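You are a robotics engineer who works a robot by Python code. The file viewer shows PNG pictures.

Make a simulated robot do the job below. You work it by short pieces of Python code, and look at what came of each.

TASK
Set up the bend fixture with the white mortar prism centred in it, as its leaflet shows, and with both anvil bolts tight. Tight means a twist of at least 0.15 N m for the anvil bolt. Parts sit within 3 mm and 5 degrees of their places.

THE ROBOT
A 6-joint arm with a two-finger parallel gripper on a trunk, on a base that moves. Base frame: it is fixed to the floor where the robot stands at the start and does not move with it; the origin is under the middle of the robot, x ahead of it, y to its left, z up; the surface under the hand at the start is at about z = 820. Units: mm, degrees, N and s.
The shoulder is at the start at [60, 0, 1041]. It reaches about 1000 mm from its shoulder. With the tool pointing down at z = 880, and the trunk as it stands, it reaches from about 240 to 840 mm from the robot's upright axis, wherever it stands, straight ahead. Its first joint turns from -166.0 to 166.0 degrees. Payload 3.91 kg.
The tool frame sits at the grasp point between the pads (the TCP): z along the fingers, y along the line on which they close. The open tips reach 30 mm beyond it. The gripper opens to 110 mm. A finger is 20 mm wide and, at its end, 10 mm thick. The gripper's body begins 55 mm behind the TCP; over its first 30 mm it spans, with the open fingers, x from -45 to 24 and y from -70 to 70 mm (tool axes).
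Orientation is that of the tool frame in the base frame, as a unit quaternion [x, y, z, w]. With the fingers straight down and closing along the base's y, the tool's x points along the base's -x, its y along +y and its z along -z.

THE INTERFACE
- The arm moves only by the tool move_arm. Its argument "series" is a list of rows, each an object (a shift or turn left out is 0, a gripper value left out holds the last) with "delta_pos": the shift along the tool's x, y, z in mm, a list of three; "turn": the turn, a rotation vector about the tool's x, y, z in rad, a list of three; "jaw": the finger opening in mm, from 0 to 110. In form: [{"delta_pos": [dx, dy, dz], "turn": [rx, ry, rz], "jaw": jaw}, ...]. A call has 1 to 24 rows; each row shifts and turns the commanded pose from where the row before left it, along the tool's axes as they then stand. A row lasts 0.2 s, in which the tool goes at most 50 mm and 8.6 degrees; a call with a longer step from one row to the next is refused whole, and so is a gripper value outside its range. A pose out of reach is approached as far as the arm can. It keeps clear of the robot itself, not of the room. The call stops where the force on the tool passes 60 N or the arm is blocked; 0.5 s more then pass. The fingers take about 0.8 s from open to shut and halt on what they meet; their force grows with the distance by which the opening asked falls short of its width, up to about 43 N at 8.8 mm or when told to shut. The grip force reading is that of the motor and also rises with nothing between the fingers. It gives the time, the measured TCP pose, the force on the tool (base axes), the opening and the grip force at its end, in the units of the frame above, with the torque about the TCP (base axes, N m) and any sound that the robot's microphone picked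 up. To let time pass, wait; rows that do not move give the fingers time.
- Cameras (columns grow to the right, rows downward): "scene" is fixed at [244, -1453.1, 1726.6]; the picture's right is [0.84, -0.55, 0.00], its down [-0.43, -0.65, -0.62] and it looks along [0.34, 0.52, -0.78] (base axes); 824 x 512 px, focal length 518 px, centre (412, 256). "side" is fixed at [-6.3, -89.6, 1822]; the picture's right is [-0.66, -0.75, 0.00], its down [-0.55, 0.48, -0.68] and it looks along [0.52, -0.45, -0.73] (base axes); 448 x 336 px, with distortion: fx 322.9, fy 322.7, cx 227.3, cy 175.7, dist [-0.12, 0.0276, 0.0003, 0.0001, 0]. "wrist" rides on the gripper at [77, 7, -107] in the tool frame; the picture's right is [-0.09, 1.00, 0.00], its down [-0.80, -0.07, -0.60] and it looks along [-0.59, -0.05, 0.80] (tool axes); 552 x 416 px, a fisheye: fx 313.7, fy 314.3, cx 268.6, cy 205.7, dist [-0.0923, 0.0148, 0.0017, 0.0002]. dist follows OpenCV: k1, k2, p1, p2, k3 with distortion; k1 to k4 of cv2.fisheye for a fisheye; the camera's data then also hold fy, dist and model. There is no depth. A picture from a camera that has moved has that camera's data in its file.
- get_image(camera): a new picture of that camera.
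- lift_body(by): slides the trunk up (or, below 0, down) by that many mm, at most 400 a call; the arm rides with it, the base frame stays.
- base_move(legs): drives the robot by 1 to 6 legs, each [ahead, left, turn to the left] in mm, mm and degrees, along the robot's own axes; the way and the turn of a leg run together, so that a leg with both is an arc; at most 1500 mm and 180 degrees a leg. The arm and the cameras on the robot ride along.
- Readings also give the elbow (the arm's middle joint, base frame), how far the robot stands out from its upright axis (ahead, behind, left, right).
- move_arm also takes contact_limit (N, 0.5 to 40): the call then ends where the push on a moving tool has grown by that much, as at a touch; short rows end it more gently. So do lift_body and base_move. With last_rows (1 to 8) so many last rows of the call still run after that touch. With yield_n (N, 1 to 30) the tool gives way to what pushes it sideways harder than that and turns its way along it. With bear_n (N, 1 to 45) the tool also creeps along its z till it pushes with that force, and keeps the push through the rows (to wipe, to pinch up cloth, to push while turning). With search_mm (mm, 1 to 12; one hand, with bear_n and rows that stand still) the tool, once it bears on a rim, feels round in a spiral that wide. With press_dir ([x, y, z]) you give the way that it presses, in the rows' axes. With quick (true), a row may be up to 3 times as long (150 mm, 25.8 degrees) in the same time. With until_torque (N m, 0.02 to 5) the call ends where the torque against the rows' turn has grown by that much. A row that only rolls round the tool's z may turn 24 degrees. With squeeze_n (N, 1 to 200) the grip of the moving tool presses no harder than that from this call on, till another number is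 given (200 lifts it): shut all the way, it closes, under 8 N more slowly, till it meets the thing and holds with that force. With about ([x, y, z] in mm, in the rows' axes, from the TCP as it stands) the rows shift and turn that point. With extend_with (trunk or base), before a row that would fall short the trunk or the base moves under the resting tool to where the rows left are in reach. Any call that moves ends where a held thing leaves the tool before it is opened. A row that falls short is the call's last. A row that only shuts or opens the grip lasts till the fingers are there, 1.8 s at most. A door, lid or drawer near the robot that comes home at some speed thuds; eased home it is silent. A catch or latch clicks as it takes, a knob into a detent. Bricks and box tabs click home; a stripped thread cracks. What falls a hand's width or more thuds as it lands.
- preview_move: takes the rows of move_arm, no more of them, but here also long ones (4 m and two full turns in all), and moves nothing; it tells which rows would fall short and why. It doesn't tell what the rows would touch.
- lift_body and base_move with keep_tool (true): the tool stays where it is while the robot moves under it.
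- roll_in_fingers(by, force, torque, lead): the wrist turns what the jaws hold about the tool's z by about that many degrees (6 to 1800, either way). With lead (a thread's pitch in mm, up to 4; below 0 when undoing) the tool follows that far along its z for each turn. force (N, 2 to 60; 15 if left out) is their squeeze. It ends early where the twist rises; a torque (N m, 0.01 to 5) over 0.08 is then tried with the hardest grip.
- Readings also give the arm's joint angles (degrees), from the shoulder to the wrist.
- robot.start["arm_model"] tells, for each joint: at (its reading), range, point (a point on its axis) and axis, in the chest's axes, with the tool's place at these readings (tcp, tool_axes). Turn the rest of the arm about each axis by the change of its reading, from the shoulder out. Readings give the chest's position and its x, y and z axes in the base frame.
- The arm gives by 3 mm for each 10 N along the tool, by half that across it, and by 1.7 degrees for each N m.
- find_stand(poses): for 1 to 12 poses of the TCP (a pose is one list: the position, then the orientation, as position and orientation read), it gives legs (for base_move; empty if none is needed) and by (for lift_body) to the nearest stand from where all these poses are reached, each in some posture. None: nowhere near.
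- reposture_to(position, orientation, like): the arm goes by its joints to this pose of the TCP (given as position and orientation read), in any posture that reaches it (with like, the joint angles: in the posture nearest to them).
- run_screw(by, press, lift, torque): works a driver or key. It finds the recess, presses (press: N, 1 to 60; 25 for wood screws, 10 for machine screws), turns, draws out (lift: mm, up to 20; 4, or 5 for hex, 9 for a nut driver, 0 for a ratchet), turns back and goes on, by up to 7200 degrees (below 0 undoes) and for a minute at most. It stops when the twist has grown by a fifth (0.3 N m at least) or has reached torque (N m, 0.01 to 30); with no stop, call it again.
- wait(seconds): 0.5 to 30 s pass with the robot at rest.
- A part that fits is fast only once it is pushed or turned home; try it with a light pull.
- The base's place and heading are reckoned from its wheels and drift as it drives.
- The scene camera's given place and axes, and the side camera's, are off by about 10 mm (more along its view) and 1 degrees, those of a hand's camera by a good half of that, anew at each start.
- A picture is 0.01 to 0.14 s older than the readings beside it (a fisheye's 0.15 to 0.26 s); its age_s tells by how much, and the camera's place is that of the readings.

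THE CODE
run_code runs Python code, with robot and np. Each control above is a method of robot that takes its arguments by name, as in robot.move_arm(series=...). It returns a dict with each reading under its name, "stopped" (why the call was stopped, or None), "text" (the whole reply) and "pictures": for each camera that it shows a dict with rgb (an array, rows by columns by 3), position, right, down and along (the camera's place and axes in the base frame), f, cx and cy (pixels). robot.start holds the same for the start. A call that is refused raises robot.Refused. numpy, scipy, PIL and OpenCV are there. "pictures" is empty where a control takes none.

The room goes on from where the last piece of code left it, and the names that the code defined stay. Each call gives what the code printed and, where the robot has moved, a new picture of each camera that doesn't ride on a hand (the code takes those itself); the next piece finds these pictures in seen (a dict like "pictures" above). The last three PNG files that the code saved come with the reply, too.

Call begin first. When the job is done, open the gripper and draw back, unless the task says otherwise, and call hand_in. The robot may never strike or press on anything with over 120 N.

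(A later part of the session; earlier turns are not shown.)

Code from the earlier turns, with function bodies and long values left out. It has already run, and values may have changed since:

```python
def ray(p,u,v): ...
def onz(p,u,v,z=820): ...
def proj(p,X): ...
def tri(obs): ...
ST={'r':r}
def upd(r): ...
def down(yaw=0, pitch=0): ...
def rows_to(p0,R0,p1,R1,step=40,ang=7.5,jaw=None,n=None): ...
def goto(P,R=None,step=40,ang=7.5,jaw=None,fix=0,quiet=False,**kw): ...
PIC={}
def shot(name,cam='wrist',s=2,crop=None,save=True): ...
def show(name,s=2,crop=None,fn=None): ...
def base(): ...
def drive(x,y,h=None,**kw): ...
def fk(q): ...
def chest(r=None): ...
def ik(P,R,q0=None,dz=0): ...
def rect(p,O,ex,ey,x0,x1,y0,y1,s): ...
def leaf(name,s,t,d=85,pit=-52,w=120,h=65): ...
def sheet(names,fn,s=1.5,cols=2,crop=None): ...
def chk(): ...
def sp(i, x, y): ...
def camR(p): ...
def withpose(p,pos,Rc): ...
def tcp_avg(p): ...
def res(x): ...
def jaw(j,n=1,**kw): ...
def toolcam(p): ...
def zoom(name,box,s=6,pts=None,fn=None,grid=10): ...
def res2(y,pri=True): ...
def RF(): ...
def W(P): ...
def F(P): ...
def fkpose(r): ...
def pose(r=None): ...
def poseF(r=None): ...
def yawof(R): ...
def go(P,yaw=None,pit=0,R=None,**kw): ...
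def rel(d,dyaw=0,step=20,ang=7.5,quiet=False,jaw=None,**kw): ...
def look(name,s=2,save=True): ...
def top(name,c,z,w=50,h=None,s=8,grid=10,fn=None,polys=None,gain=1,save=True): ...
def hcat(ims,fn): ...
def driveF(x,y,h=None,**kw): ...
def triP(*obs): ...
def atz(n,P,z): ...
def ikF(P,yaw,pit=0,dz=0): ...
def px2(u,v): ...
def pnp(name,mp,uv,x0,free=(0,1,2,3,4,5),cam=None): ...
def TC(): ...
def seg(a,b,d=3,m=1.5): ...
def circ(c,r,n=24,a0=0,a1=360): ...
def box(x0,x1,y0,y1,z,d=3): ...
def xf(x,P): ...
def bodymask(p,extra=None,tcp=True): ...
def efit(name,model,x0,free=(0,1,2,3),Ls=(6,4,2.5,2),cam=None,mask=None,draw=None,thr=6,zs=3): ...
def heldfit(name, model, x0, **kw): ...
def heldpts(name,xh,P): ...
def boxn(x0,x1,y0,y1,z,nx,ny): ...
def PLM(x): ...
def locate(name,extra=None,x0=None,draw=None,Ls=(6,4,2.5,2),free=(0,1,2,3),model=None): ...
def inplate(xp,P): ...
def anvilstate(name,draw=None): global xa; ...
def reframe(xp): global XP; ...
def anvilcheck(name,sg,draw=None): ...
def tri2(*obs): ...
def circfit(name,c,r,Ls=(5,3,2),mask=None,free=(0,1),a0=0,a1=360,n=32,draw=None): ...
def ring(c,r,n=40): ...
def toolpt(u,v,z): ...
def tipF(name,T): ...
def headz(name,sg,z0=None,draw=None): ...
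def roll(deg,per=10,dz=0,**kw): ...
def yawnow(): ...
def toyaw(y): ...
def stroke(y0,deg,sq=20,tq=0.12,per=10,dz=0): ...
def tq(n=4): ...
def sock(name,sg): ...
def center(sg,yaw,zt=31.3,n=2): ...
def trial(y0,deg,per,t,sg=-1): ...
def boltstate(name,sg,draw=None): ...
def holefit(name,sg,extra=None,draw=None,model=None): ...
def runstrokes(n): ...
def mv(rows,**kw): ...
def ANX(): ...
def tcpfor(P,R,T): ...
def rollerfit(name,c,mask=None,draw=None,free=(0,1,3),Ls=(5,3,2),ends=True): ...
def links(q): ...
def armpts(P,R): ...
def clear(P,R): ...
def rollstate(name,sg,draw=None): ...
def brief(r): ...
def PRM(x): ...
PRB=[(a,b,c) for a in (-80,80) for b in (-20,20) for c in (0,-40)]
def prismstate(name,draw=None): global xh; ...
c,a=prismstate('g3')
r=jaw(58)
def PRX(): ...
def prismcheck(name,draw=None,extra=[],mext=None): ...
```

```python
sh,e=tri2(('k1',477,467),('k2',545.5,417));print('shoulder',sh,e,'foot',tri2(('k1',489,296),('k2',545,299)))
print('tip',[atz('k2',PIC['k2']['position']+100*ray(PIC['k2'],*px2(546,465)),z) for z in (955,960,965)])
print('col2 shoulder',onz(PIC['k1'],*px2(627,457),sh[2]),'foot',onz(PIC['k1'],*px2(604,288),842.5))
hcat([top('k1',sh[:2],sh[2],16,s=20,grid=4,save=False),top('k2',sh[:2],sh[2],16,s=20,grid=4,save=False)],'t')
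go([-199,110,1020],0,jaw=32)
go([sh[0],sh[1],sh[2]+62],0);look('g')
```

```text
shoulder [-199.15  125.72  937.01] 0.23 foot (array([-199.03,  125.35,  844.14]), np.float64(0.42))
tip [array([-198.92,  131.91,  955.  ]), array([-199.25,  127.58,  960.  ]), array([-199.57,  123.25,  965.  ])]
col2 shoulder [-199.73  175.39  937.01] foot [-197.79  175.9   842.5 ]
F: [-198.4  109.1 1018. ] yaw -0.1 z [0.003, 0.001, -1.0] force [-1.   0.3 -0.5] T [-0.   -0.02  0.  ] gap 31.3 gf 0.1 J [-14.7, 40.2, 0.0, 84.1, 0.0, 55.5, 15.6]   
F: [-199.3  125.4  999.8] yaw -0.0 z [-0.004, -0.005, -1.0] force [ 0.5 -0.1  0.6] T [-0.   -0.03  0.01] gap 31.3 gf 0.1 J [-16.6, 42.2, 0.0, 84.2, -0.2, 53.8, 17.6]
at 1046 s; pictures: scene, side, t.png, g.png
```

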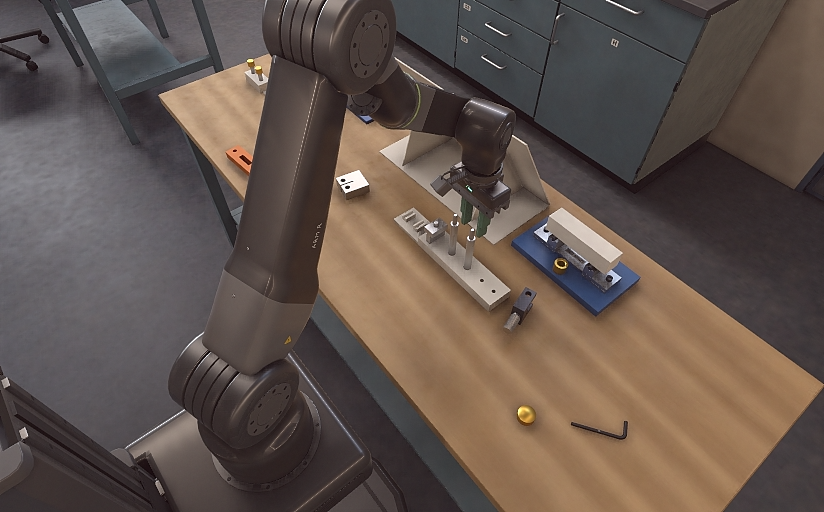

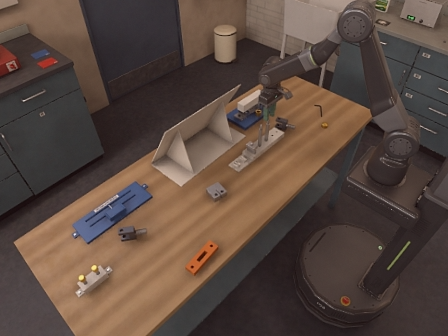

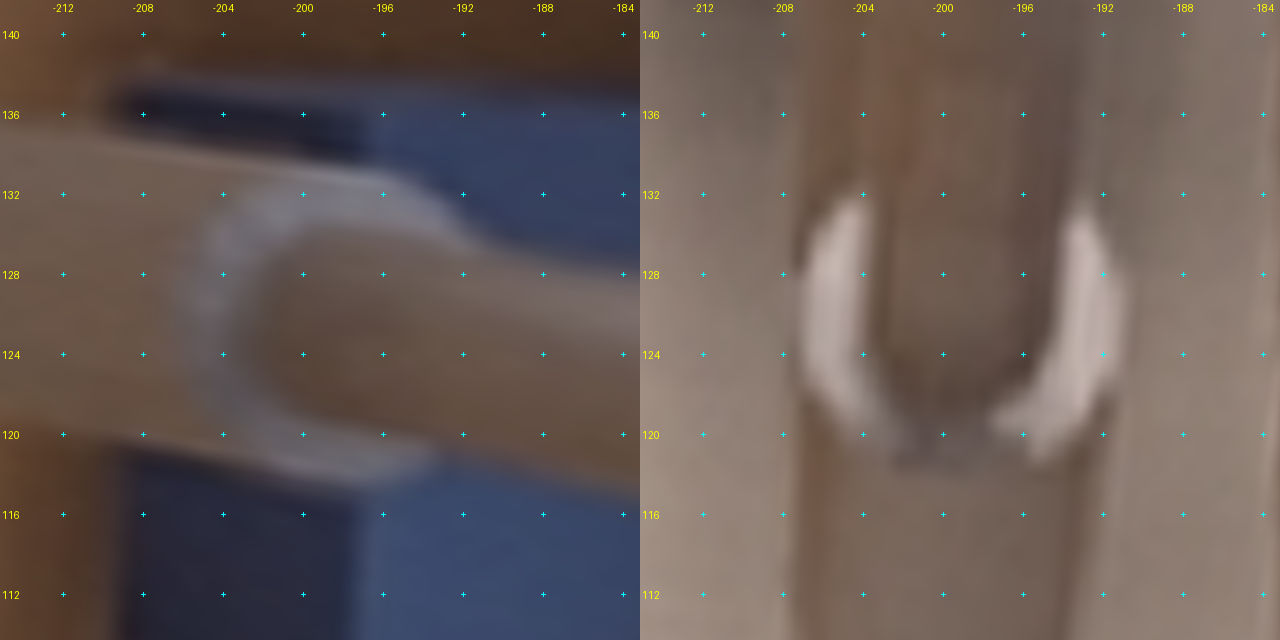

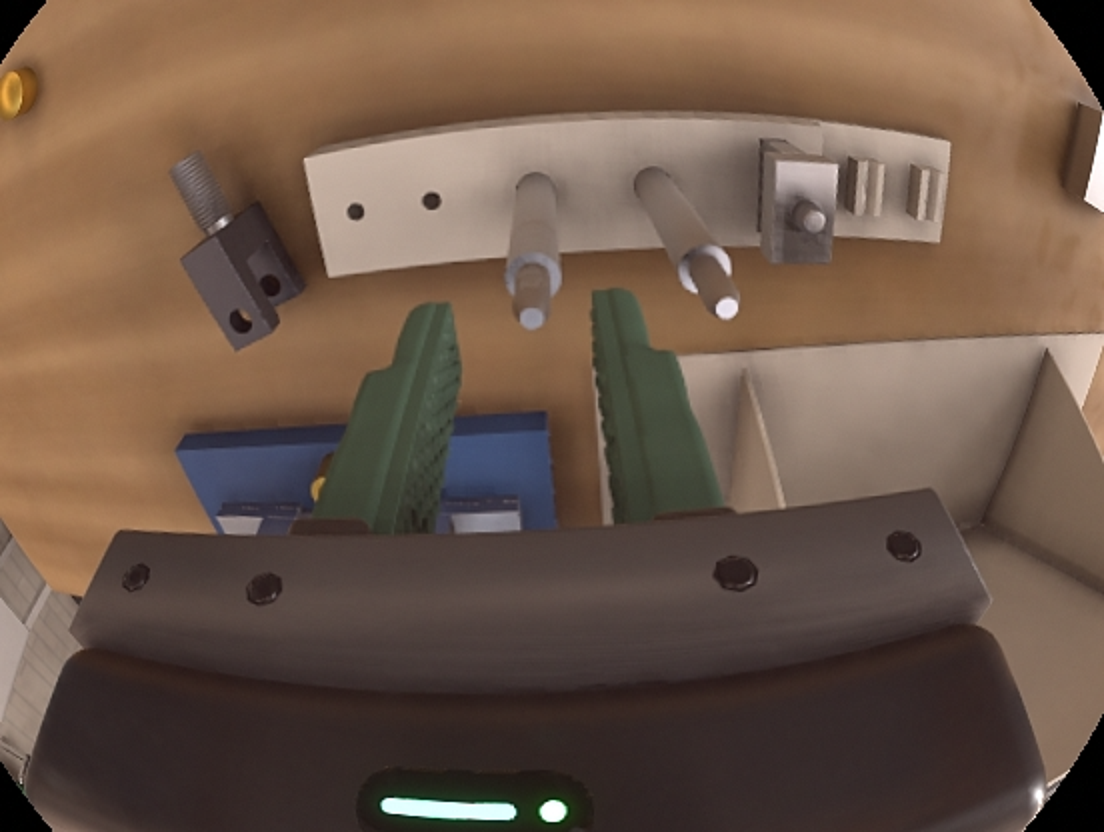

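```python
def shfit(name,c,draw=None):
    return circfit(name,c,8,Ls=(4,3,2),a0=65,a1=295,n=24,draw=draw)
c,e=shfit('g',[-199.2,125.6,937],'d1');print(c,e,PIC['g']['tcp'][0])
rel(c+[0,0,2]-PIC['g']['tcp'][0],contact_limit=5);look('g',save=False)
c,e=shfit('g',c,'d2');print(c,e,PIC['g']['tcp'][0]);d=c+[0,0,2]-PIC['g']['tcp'][0]
if np.hypot(d[0],d[1])>0.8:
    rel(d);look('g',save=False);c,e=shfit('g',c,'d2');print(c,e,PIC['g']['tcp'][0])
r=jaw(0,squeeze_n=200);brief(r);look('gc',save=False);print(PIC['gc']['tcp'][0],PIC['gc']['tcp'][1].apply([0,0,1]))
rel([0,0,30],step=3,contact_limit=12);rel([0,0,15]);look('g2');brief(ST['r'])
```

```text
[-199.22  125.73  937.  ] (23, 0.14, 0.91) [-199.32  124.29  999.39]
F: [-198.3  127.7  939.1] yaw -0.0 z [-0.004, -0.005, -1.0] force [-0.  -0.1 -0.6] T [ 0.06 -0.04  0.  ] gap 31.3 gf 0.0 J [-16.8, 48.3, 0.0, 85.5, -0.2, 46.4, 17.8]   
[-198.61  125.72  937.  ] (23, 0.07, 0.91) [-198.8   127.13  939.39]
F: [-199.1  126.7  938.4] yaw -0.0 z [-0.004, -0.005, -1.0] force [-0.4 -0.1  0.2] T [ 0.04 -0.    0.  ] gap 31.3 gf 0.0 J [-16.7, 48.3, 0.0, 85.7, -0.2, 46.2, 17.7]   
[-198.83  126.62  937.  ] (23, 0.12, 0.96) [-199.27  126.34  938.  ]
F: [-199.1  126.   937.7] yaw 0.0 z [-0.003, -0.005, -1.0] force [0.2 1.4 0.5] T [ 0.01 -0.01  0.  ] gap 15.6 gf 42.5 J [-16.7, 48.4, 0.0, 85.7, -0.3, 46.0, 17.7]   ['mean force: [0.19, 0.22, 0.12]']
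[-199.09  125.81  937.8 ] [-0.   -0.01 -1.  ]
F: [-198.5  126.9  968. ] yaw -0.0 z [-0.004, -0.005, -1.0] force [ 0.6 -0.1 -1.9] T [ 0.01 -0.01  0.02] gap 15.5 gf 43.4 J [-16.7, 45.4, 0.0, 84.9, -0.2, 49.9, 17.7]   
F: [-199.5  125.9  981.6] yaw -0.0 z [-0.006, -0.005, -1.0] force [-0.3  0.2 -2.5] T [ 0.01  0.01 -0.02] gap 15.5 gf 42.8 J [-16.7, 43.9, 0.0, 84.6, -0.2, 51.8, 17.7]   
F: [-199.7  125.8  981.7] yaw -0.0 z [-0.006, -0.005, -1.0] force [ 0.6 -0.3 -1.7] T [0.01 0.01 0.  ] gap 15.5 gf 42.6 J [-16.7, 43.9, 0.0, 84.6, -0.2, 51.8, 17.7]   ['mean force: [-0.19, 0.17, -1.98]']
at 1056 s; pictures: scene, side, d1.png, d2.png, g2.png
```

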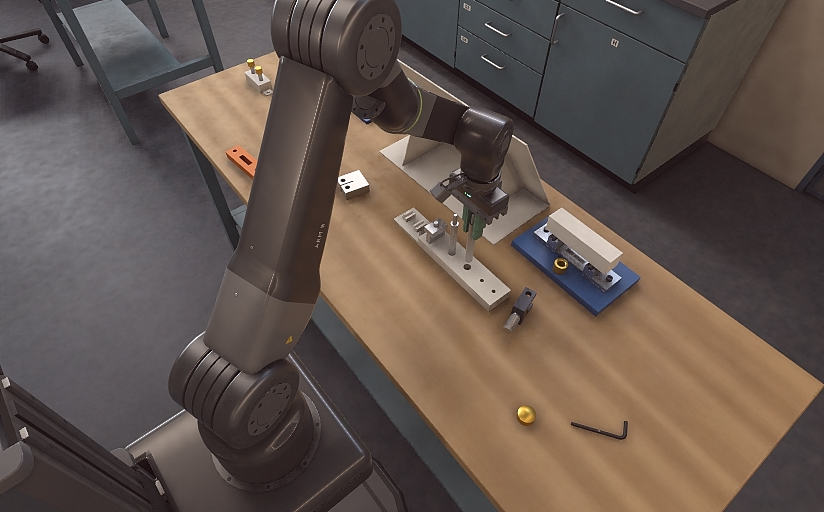

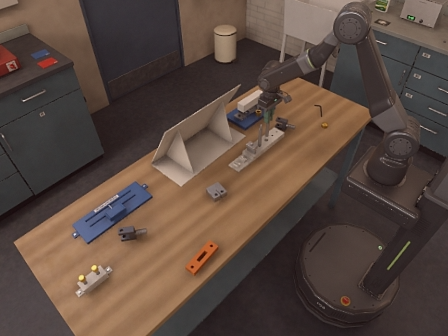

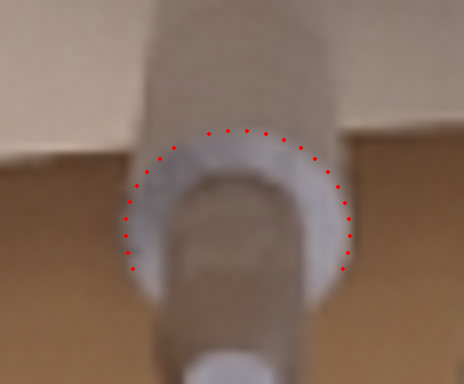

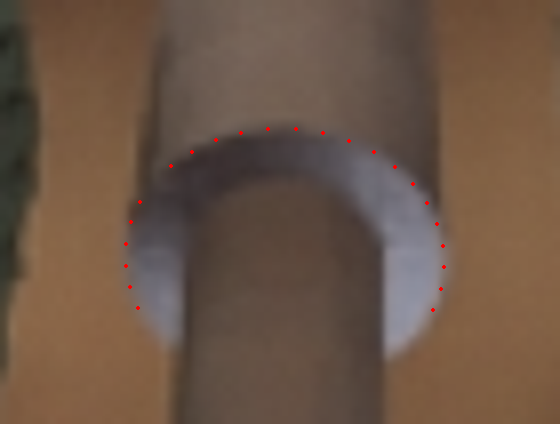

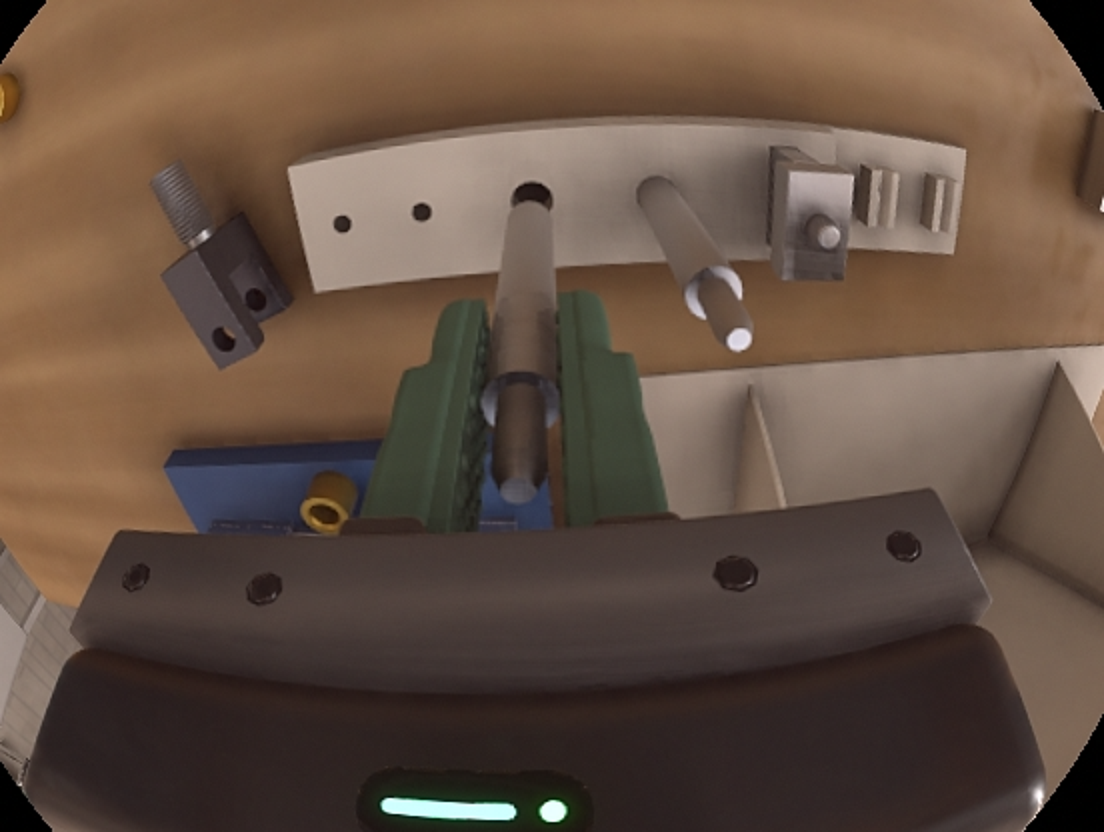

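```python
zoom('g2',(235,80,295,130),12,fn='z')
for z in (110,115,120):print(toolpt(*px2(531,200),z))
P,R=PIC['gc']['tcp'];print(R.inv().apply(np.array([-199,125.5,823])-P))
CT=np.array([-0.3,0.3,115.])
for P in ([-199,60,1060],[-60,0,1060],[50,0,1055],[50,0,985]):print(clear(P,down(0)))
go([-199,100,1060],0);go([-100,0,1060],0);go([50,0,1052],0,step=25);go([50,0,1000],0,step=15,contact_limit=6)
def colstate(name,sx,draw=None):
    look(name,save=False);t=tipF(name,CT);P,R=PIC[name]['tcp']
    ex=[[P+R.apply([CT[0]+a,b,c]) for a in (-8.5,8.5) for b in (-8.5,8.5) for c in (-25,CT[2])]]
    xp,e=locate(name,ANX()+PRX()+ex+EXTRA,draw=draw)
    c=inplate(xp,t);print('foot in plate',c,'axis',R.apply([0,0,1]).round(4).tolist(),'plate',xp,e);return c
EXTRA=[]
c=colstate('g3',1,'d2');show('g3')
```

```text
[  9.2    1.33 110.  ]
[  7.72   1.14 115.  ]
[  6.25   0.94 120.  ]
[ -0.45   0.32 114.8 ]
(106, array([-9., 36.,  0., 83.,  0., 61., 10.]), np.float64(0.0))
(88, array([-2., 53.,  0., 52.,  0., 75.,  3.]), np.float64(0.0))
(113, array([-1., 72.,  0., 14.,  0., 94.,  2.]), np.float64(0.0))
(82, array([-1., 75.,  0., 20.,  0., 85.,  2.]), np.float64(0.0))
F: [-196.9  100.2 1058.8] yaw -0.0 z [0.001, 0.001, -1.0] force [-0.8 -0.2 -2.2] T [-0.03  0.02 -0.02] gap 15.5 gf 43.1 J [-13.8, 36.8, 0.0, 81.7, 0.1, 61.4, 14.6]   
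F: [-102.4    0.5 1061.3] yaw -0.0 z [0.001, 0.001, -1.0] force [ 0.7  1.3 -2.4] T [ 0.04 -0.    0.01] gap 15.5 gf 42.3 J [-2.2, 46.9, 0.0, 63.1, 0.1, 69.9, 3.0]   
F: [  51.9    1.2 1051.9] yaw -0.0 z [0.002, 0.001, -1.0] force [-0.2 -1.1 -1. ] T [-0.01 -0.03 -0.04] gap 15.5 gf 43.4 J [-1.5, 71.7, 0.0, 15.2, 0.1, 92.9, 2.4]   
F: [ 49.   -0.7 998.7] yaw -0.0 z [0.001, 0.001, -1.0] force [ 0.4  0.2 -2.2] T [-0.01 -0.01  0.01] gap 15.5 gf 43.1 J [-1.4, 73.0, 0.0, 20.9, 0.1, 86.0, 2.3]   
foot in plate [48.99 -0.94 44.16] axis [0.0015, 0.001, -1.0] plate [  0.36   0.4  840.16   0.01   0.     0.  ] (104, 0.14, 0.88)
at 1063 s; pictures: scene, side, z.png, d2.png, g3.png
```

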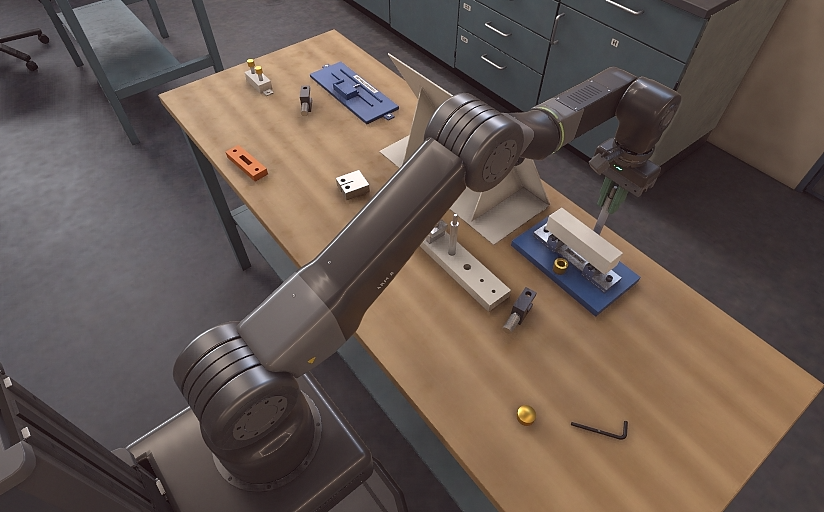

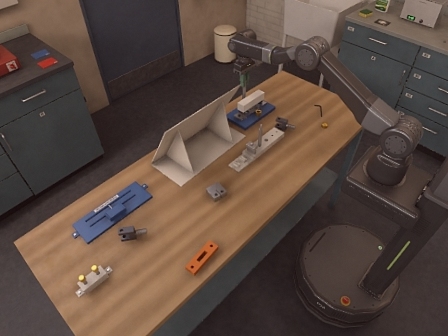

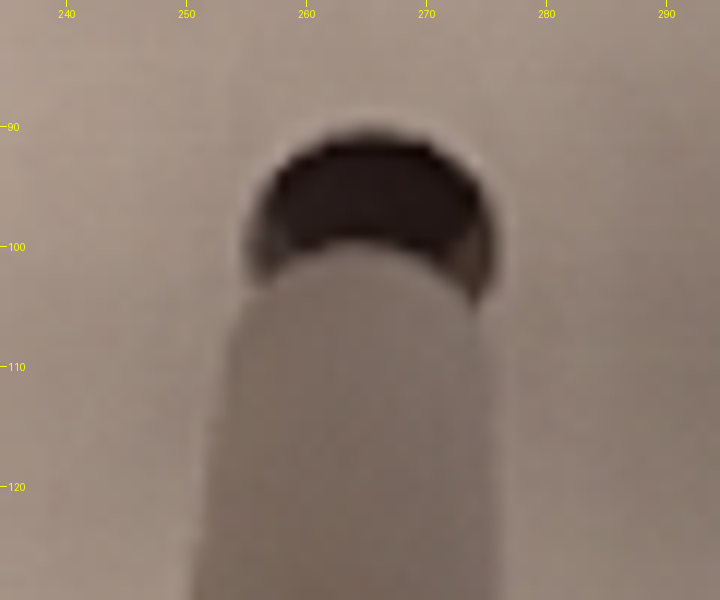

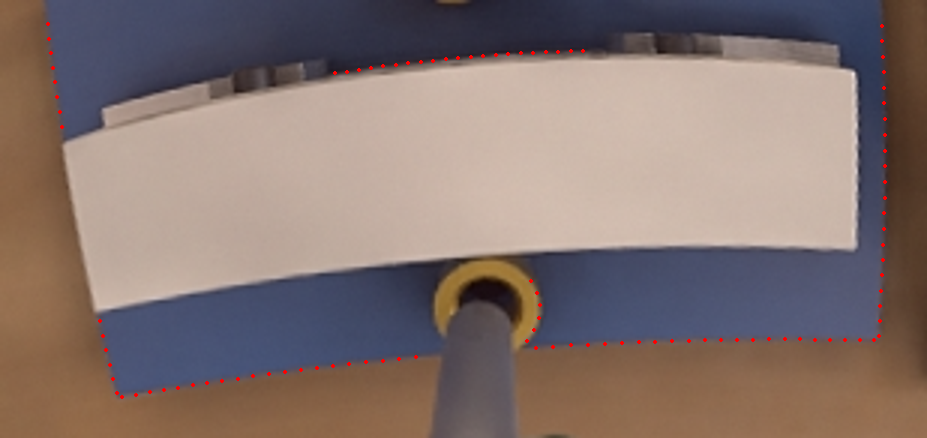

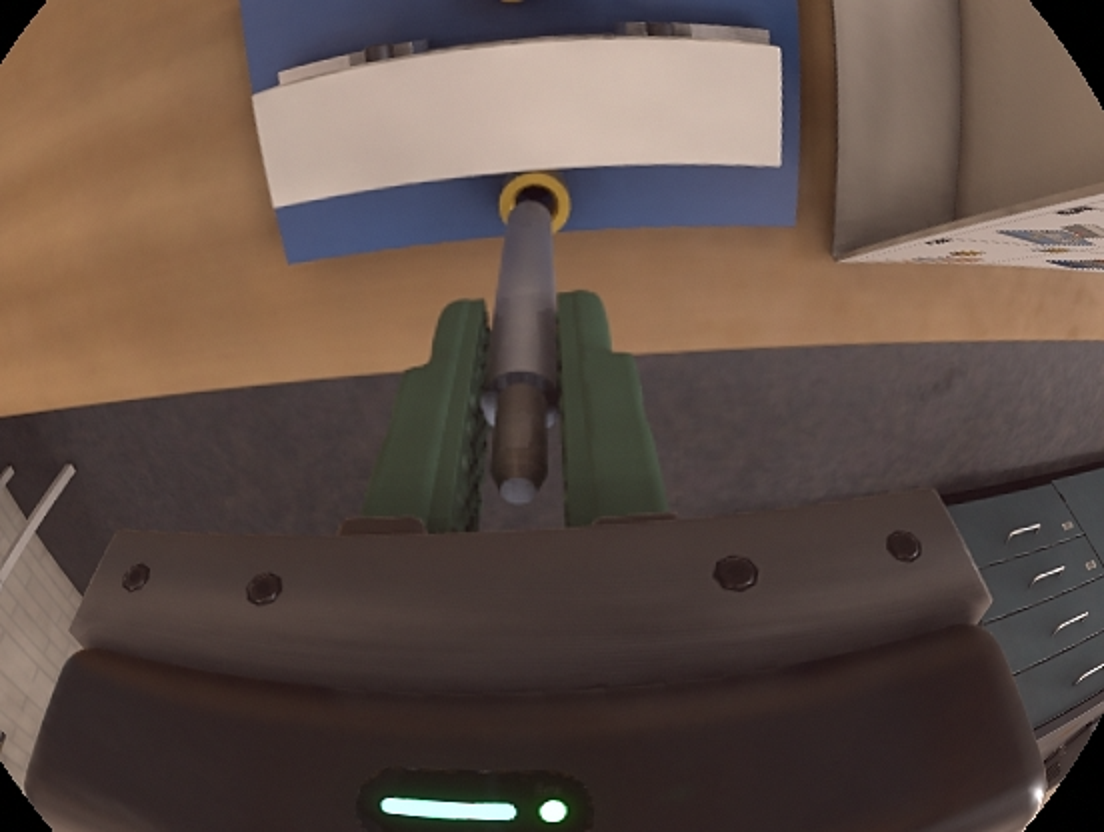

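```python
prismcheck('g3')
CT=np.array([-0.3,0.5,115.])
def insertcol(sx):
    global c
    rel([50*sx-c[0],-c[1],26-c[2]],step=6,contact_limit=6);c=colstate('g3',sx)
    for k in range(4):
        r=rel([50*sx-c[0],-c[1],16-c[2]],step=2,contact_limit=6);c=colstate('g3',sx)
        if c[2]<19:break
        rel([50*sx-c[0],-c[1],25-c[2]]);c=colstate('g3',sx)
    if c[2]<19:
        r=rel([(50*sx-c[0])*.5,-c[1]*.5,-4-c[2]],step=2,contact_limit=7);c=colstate('g3',sx);brief(ST['r'])
    zoom('g3',(225,70,305,150),9,fn='z')
insertcol(1)
```

```text
plate [  0.36   0.41 840.15   0.01   0.     0.  ] (111, 0.14, 0.88) prism in plate [ 0.52 -0.79 80.74] ang 89.91 (104, 0.11, 0.92)
F: [ 48.   -0.7 983. ] yaw -0.0 z [0.001, 0.001, -1.0] force [-0.4  0.1 -2.7] T [0.02 0.01 0.01] gap 15.5 gf 42.9 J [-1.4, 73.7, 0.0, 22.0, 0.1, 84.2, 2.3]   
foot in plate [48.52 -0.85 28.1 ] axis [0.0002, 0.0007, -1.0] plate [  0.41   0.54 839.22   0.02   0.     0.  ] (102, 0.16, 0.89)
F: [ 49.2   0.1 970.8] yaw -0.0 z [0.002, 0.005, -1.0] force [ 1.1  1.1 -1.9] T [ 0.1  -0.08  0.  ] gap 15.5 gf 42.5 J [-1.4, 74.6, 0.0, 22.0, 0.3, 83.1, 2.2]   
foot in plate [50.3   0.62 16.19] axis [0.0022, 0.0048, -1.0] plate [ -0.49   0.21 839.68   0.07   0.     0.  ] (102, 0.16, 0.86)
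F: [ 49.8   0.6 951.2] yaw -0.0 z [0.002, 0.005, -1.0] force [ 1.2  2.6 -2. ] T [ 0.2  -0.11  0.  ] gap 15.5 gf 42.9 J [-1.4, 75.7, 0.0, 22.7, 0.3, 81.3, 2.2]   
foot in plate [50.25  0.83 -3.42] axis [0.0022, 0.0084, -1.0] plate [ -0.47   1.05 839.32   0.05   0.     0.  ] (87, 0.18, 0.87)
F: [ 49.7   0.9 950.8] yaw -0.0 z [0.002, 0.008, -1.0] force [ 1.6  2.2 -2.9] T [ 0.21 -0.09  0.02] gap 15.5 gf 42.5 J [-1.4, 75.7, 0.0, 22.8, 0.5, 81.2, 2.2]   ['mean force: [0.42, 1.86, -1.82]']
at 1070 s; pictures: scene, side, z.png
```

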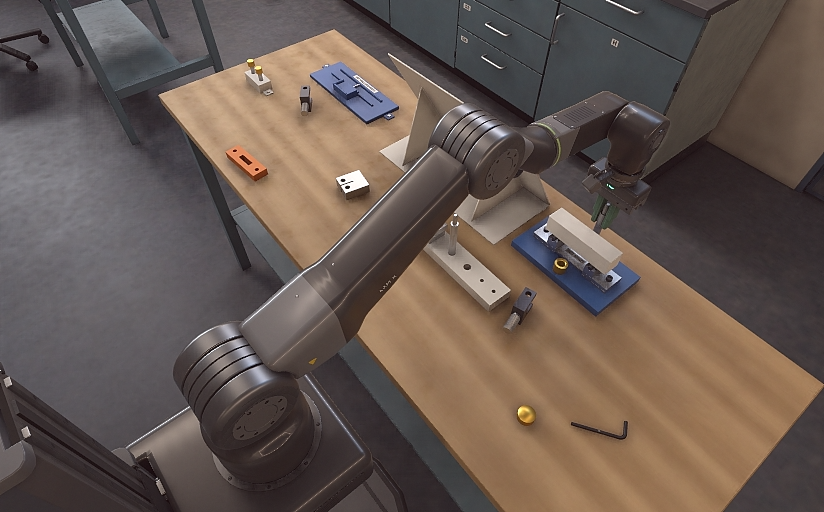

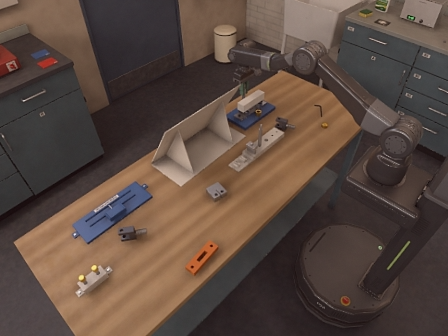

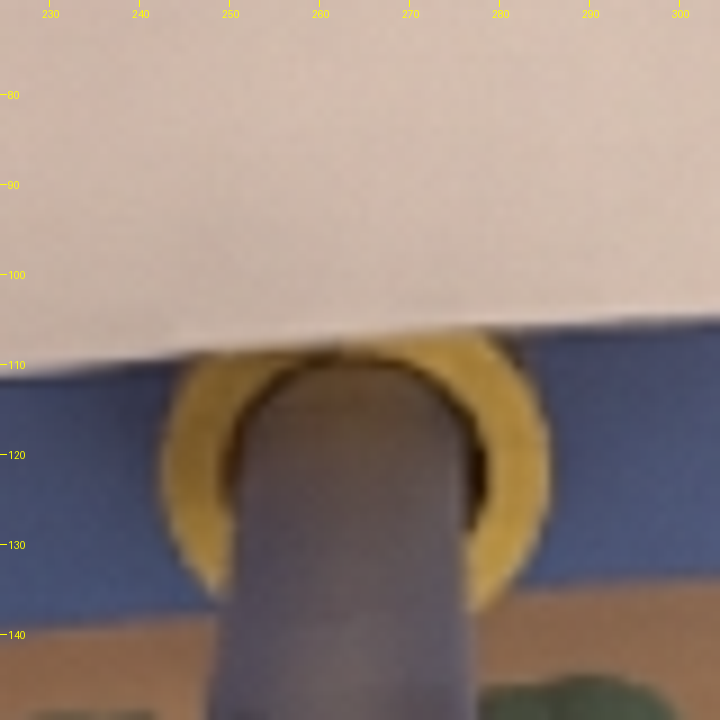

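```python
r=rel([0.3,0.4,-18],step=1.5,contact_limit=7);c=colstate('g3',1);brief(ST['r'])
```

```text
F: [ 50.9   0.5 940.3] yaw -0.0 z [-0.003, 0.006, -1.0] force [-0.2  2.8 -0.4] T [ 0.11  0.09 -0.03] gap 15.5 gf 43.0 J [-1.4, 76.9, 0.0, 22.0, 0.3, 81.2, 2.2] STOP: stopped in row 11: the force on the tool changed by as much as was ask 
foot in plate [ 50.28   0.74 -14.19] axis [-0.0033, 0.0061, -1.0] plate [  0.72   0.82 839.85   0.09   0.     0.  ] (81, 0.23, 0.85)
F: [ 51.1   0.8 940.3] yaw -0.0 z [-0.003, 0.007, -1.0] force [-1.5  3.   0.3] T [ 0.15  0.13 -0.01] gap 15.5 gf 43.0 J [-1.4, 76.9, 0.0, 22.0, 0.4, 81.1, 2.2]   ['mean force: [-1.18, 2.09, 0.52]']
at 1073 s; pictures: scene, side
```

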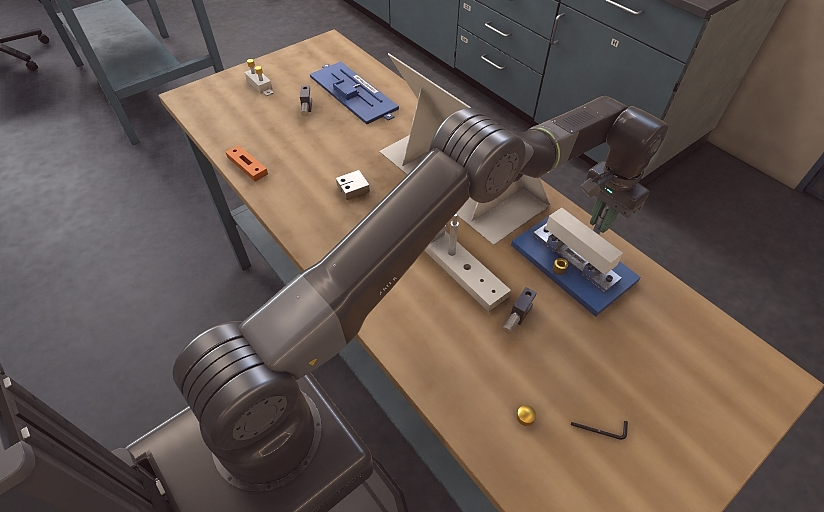

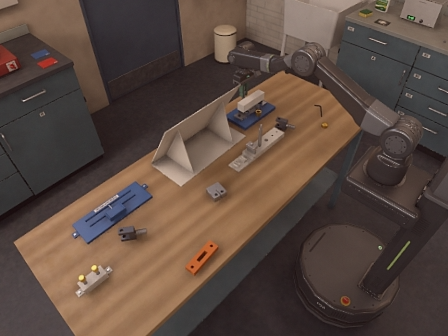

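```python
a=zoom('g3',(215,150,305,260),6,fn=False)
jaw(32);look('g4',save=False);b=zoom('g4',(215,150,305,260),6,fn=False);hcat([a,b],'t')
print(shfit('g4',[50.5,0.6,939.5]),PIC['g4']['tcp'][0])
rel([0,0,65],step=10,contact_limit=6);look('g4',save=False);print(shfit('g4',[50.5,0.6,939.5]))
go([-20,0,1040],0);go([-199,120,1040],0);go([-199,175.5,999],0);look('g',save=False)
c,e=shfit('g',[-199.2,175.6,937],'d1');print(c,e,PIC['g']['tcp'][0])
rel(c+[0,0,2]-PIC['g']['tcp'][0],contact_limit=5);look('g',save=False)
c,e=shfit('g',c,'d2');print(c,e,PIC['g']['tcp'][0]);d=c+[0,0,2]-PIC['g']['tcp'][0]
if np.hypot(d[0],d[1])>0.8:
    rel(d);look('g',save=False);c,e=shfit('g',c,'d2');print(c,e,PIC['g']['tcp'][0])
```

```text
(array([ 51.16,   1.34, 939.5 ]), (22, 0.14, 0.91)) [ 50.61  -1.55 940.64]
F: [  49.9   -0.2 1006.8] yaw 0.0 z [-0.003, 0.008, -1.0] force [ 0.3  0.2 -0.3] T [ 0.01 -0.01  0.02] gap 32.3 gf 0.0 J [-1.4, 73.2, 0.0, 19.2, 0.4, 87.6, 2.2]   
(array([ 50.59,   1.09, 939.5 ]), (24, 0.13, 0.96))
F: [ -21.6   -0.4 1038.6] yaw -0.0 z [-0.003, -0.007, -1.0] force [ 0.3 -0.9 -0.3] T [-0.01 -0.01 -0.01] gap 32.3 gf 0.0 J [-1.8, 58.9, 0.0, 43.6, -0.4, 77.6, 2.8]   
F: [-198.5  119.2 1037.9] yaw -0.0 z [0.007, -0.002, -1.0] force [-0.1 -0.5 -0.2] T [-0.05  0.01 -0.01] gap 32.3 gf 0.0 J [-16.0, 38.5, 0.0, 82.9, -0.2, 58.2, 17.0]   
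F: [-196.9  177.1 1000.7] yaw 0.5 z [-0.003, 0.004, -1.0] force [0.2 0.1 0. ] T [-0.   -0.02  0.02] gap 32.3 gf 0.1 J [-21.7, 43.4, 0.0, 81.5, 0.3, 55.1, 21.9]   
[-199.66  175.9   937.  ] (23, 0.17, 0.96) [-197.68  177.04 1000.32]
F: [-200.   174.8  940.2] yaw 0.4 z [-0.003, 0.004, -1.0] force [-0.1 -0.5 -0.2] T [ 0.03  0.01 -0.01] gap 32.3 gf 0.0 J [-21.6, 48.9, 0.0, 83.7, 0.4, 47.4, 21.8]   
[-198.81  175.64  937.  ] (23, 0.12, 0.96) [-200.25  174.73  939.95]
F: [-199.2  175.2  939. ] yaw 0.5 z [-0.003, 0.004, -1.0] force [-0.1  0.9  0.6] T [-0.01 -0.02  0.01] gap 32.3 gf 0.2 J [-21.7, 49.1, 0.0, 83.5, 0.4, 47.4, 21.8]   
[-198.97  175.59  937.  ] (23, 0.12, 0.91) [-199.62  175.32  939.57]
at 1087 s; pictures: scene, side, t.png, d1.png, d2.png
```

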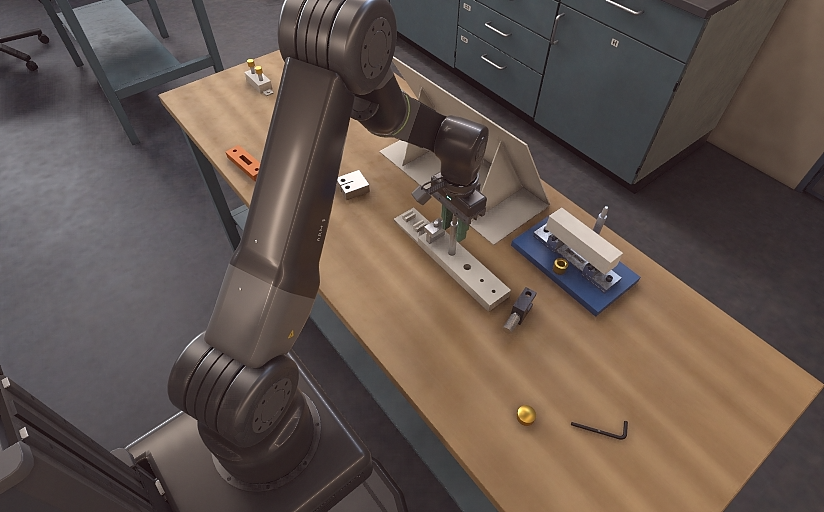

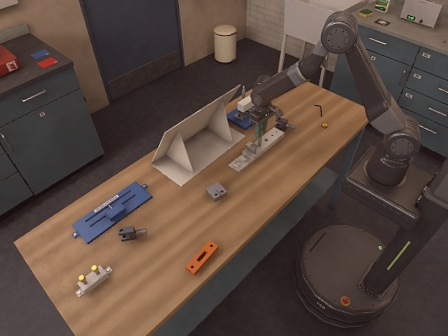

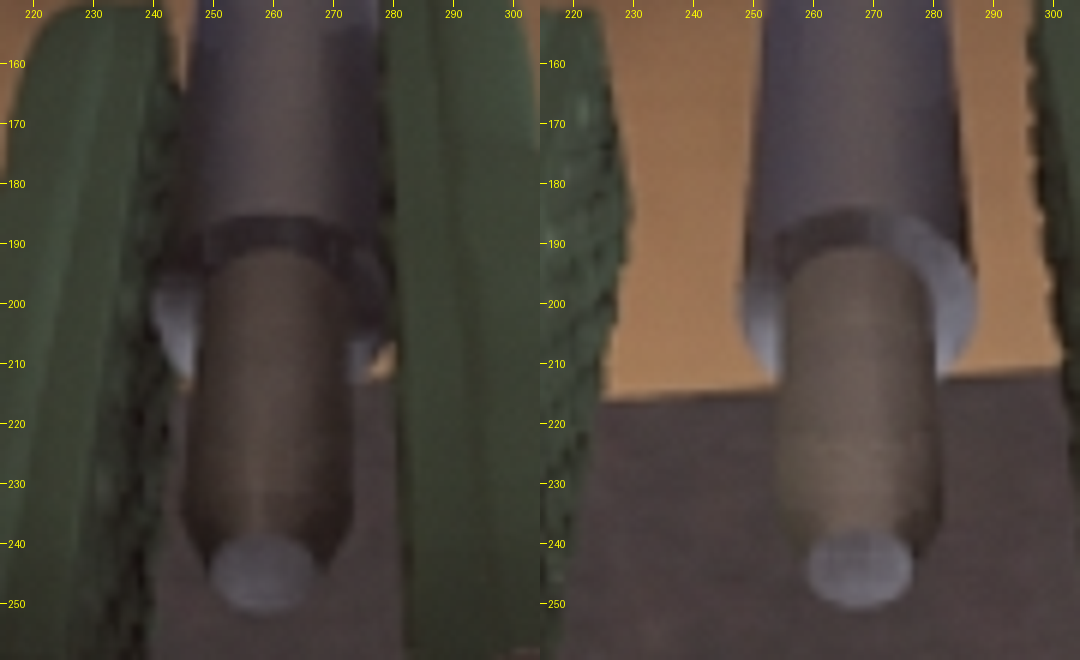

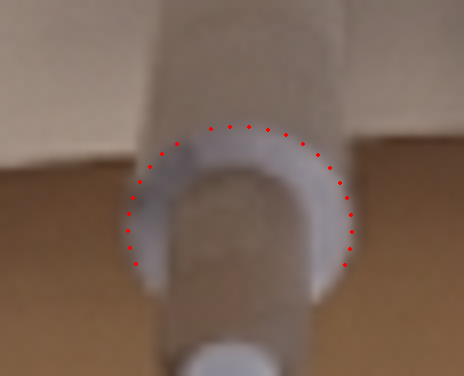

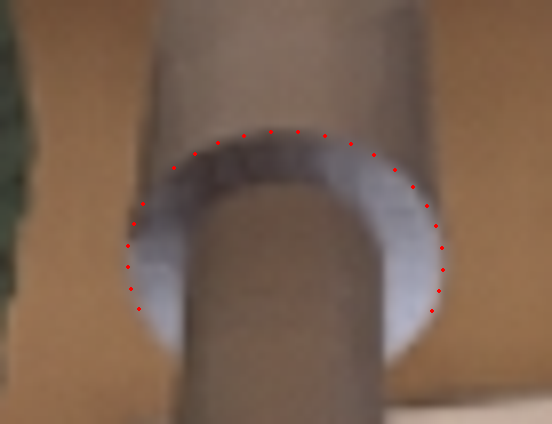

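```python
print(poseF())
look('g2pre',save=True)
```

```text
(array([-199.29,  175.17,  938.95]), Rotation.from_matrix(array([[-1.  , -0.01, -0.  ],
                            [-0.01,  1.  ,  0.  ],
                            [ 0.  ,  0.  , -1.  ]])))
at 1088 s; pictures: scene, side, g2pre.png
```

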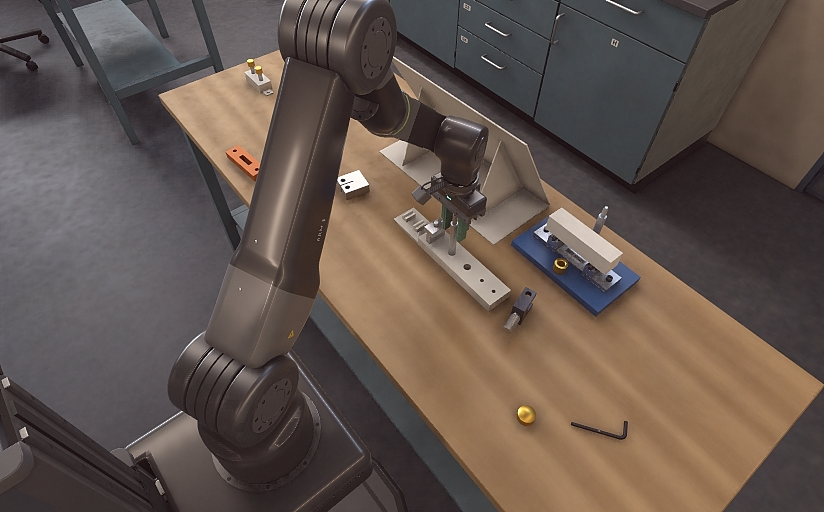

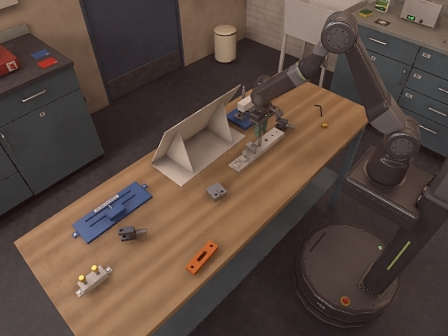

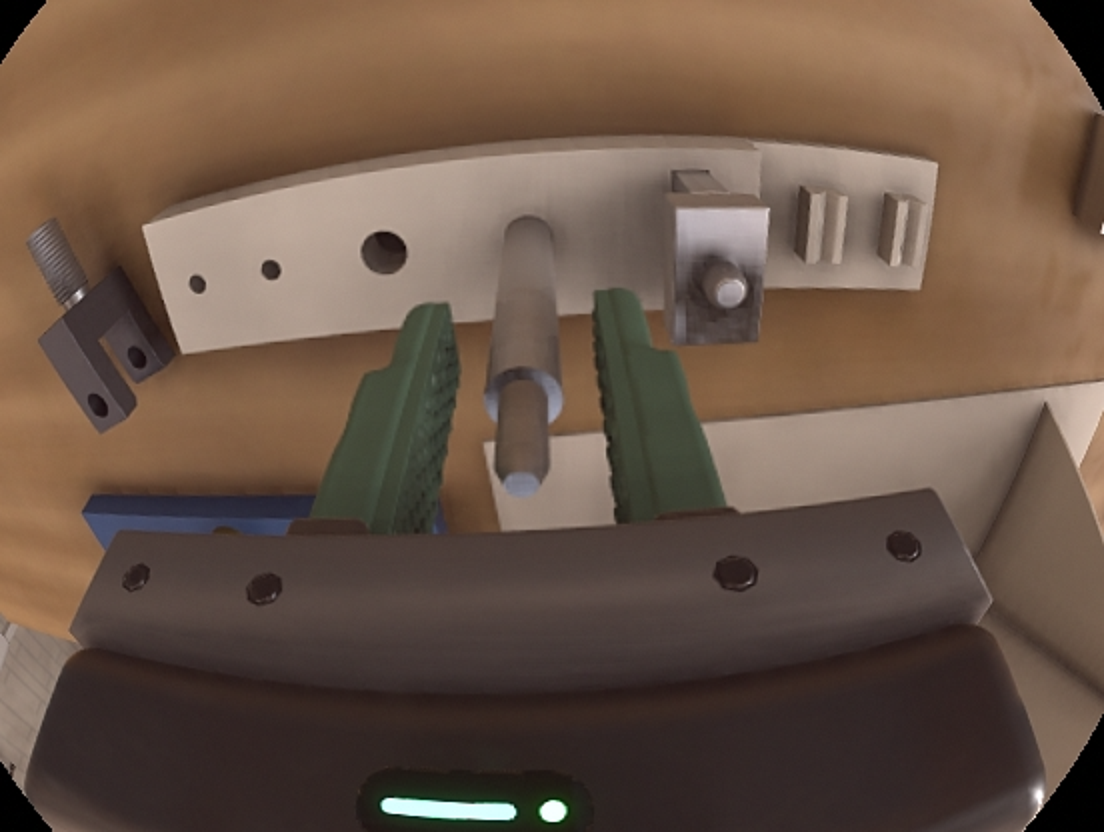

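```python
r=jaw(0,squeeze_n=200);brief(r)
r=rel([0,0,30],step=3,contact_limit=12)
look('g2b',save=True)
```

```text
F: [-199.2  175.5  938.1] yaw 0.4 z [-0.005, 0.004, -1.0] force [ 0.2  0.1 -0.6] T [-0.01  0.01  0.01] gap 15.2 gf 42.9 J [-21.7, 49.2, 0.0, 83.5, 0.4, 47.4, 21.8]   ['mean force: [-0.33, 0.15, -0.21]']
F: [-199.6  175.9  969. ] yaw 0.4 z [-0.004, 0.003, -1.0] force [-0.8  0.1 -1.7] T [-0.02 -0.03 -0.01] gap 15.1 gf 42.9 J [-21.8, 46.1, 0.0, 83.0, 0.3, 51.0, 22.0]
at 1092 s; pictures: scene, side, g2b.png
```

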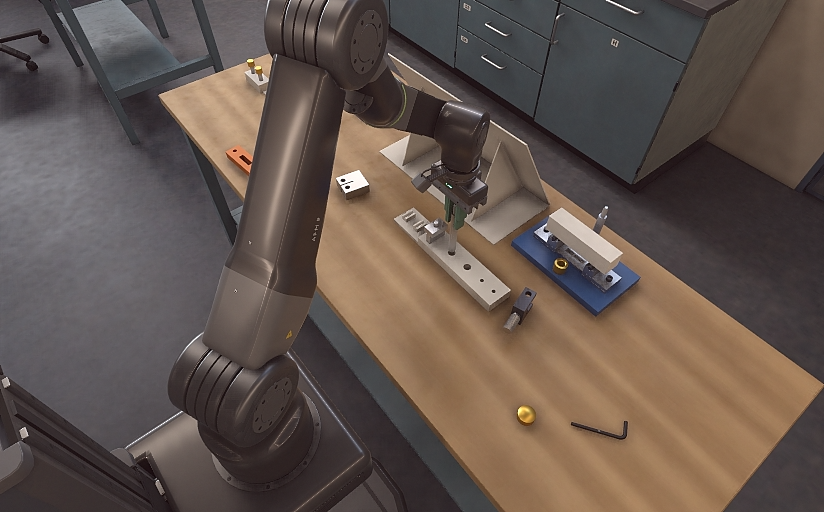

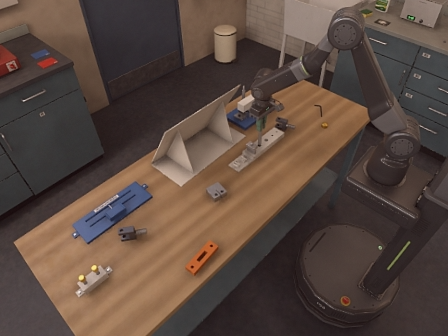

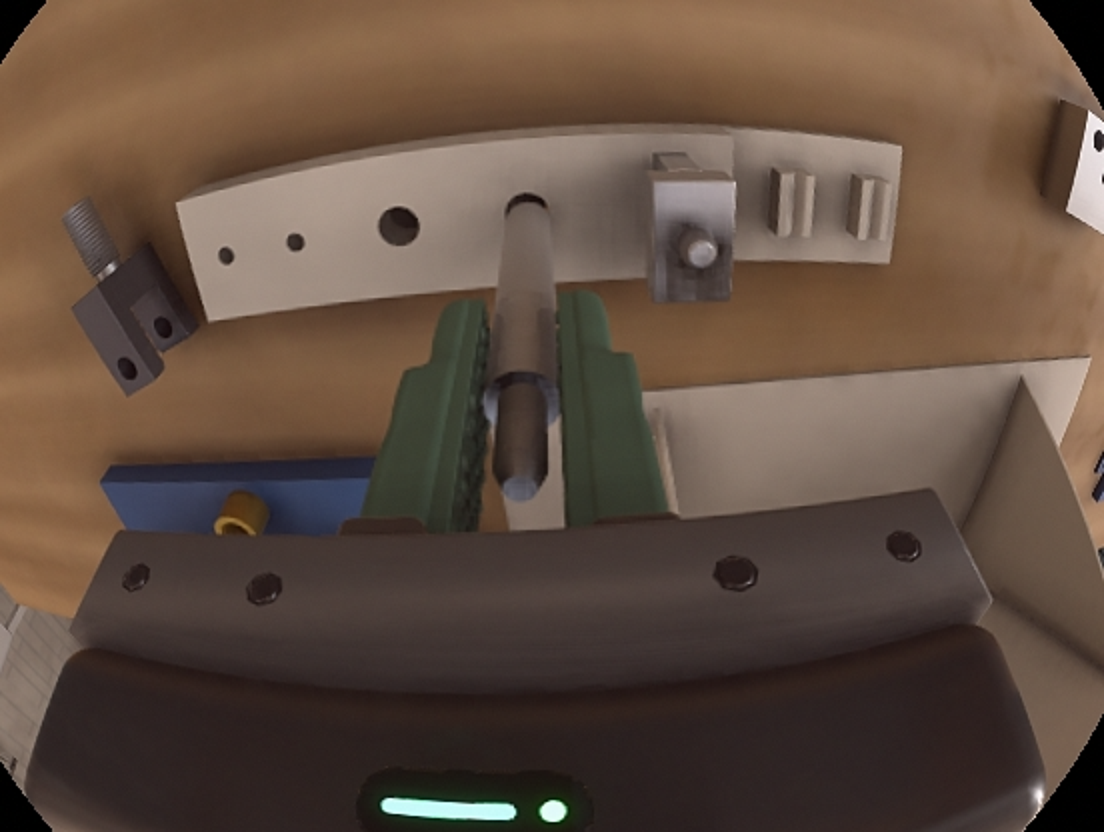

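```python
P,R=PIC['g2b']['tcp']
try:
    s=shfit('g2b',P+[0,0,-1.5]);print(s)
except Exception as e:print(e)
print(CT,EXTRA)
go([-199,170,1060],0,step=15)
go([-199,100,1060],0,step=25)
go([-100,0,1060],0,step=25)
go([-50,0,1000],0,step=15)
CT=np.array([-0.3,0.5,116.5])
c=colstate('g3',-1);show('g3',2)
```

```text
(array([-198.64,  175.9 ,  966.84]), (22, 0.21, 0.73))
[ -0.3   0.5 115. ] []
F: [-197.8  170.9 1060.9] yaw -0.0 z [0.0, -0.002, -1.0] force [-0.5  0.6 -2.4] T [0.02 0.02 0.  ] gap 15.1 gf 42.9 J [-21.4, 38.0, 0.0, 79.3, -0.2, 62.6, 22.4]   
F: [-200.4   97.7 1059.7] yaw -0.1 z [-0.001, -0.002, -1.0] force [-0.7  0.8 -1.1] T [ 0.01 -0.    0.02] gap 15.1 gf 43.3 J [-13.7, 36.4, 0.0, 82.4, -0.2, 61.2, 14.7]   
F: [ -99.6    0.2 1060.5] yaw -0.1 z [-0.001, 0.0, -1.0] force [-0.8 -1.  -2.9] T [-0.03 -0.01 -0.02] gap 15.1 gf 42.9 J [-2.1, 47.2, 0.0, 62.6, 0.0, 70.1, 3.1]   
F: [-48.8   4.1 998.4] yaw -0.1 z [-0.001, 0.0, -1.0] force [ 0.  -0.7 -2.2] T [-0.02 -0.01  0.03] gap 15.1 gf 43.3 J [-2.2, 57.5, 0.0, 53.4, 0.0, 69.0, 3.2]   
foot in plate [-49.46   4.14  42.31] axis [-0.0008, -0.0003, -1.0] plate [  0.38   0.4  839.8   -0.03   0.     0.  ] (115, 0.09, 1.0)
at 1099 s; pictures: scene, side, g3.png
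```

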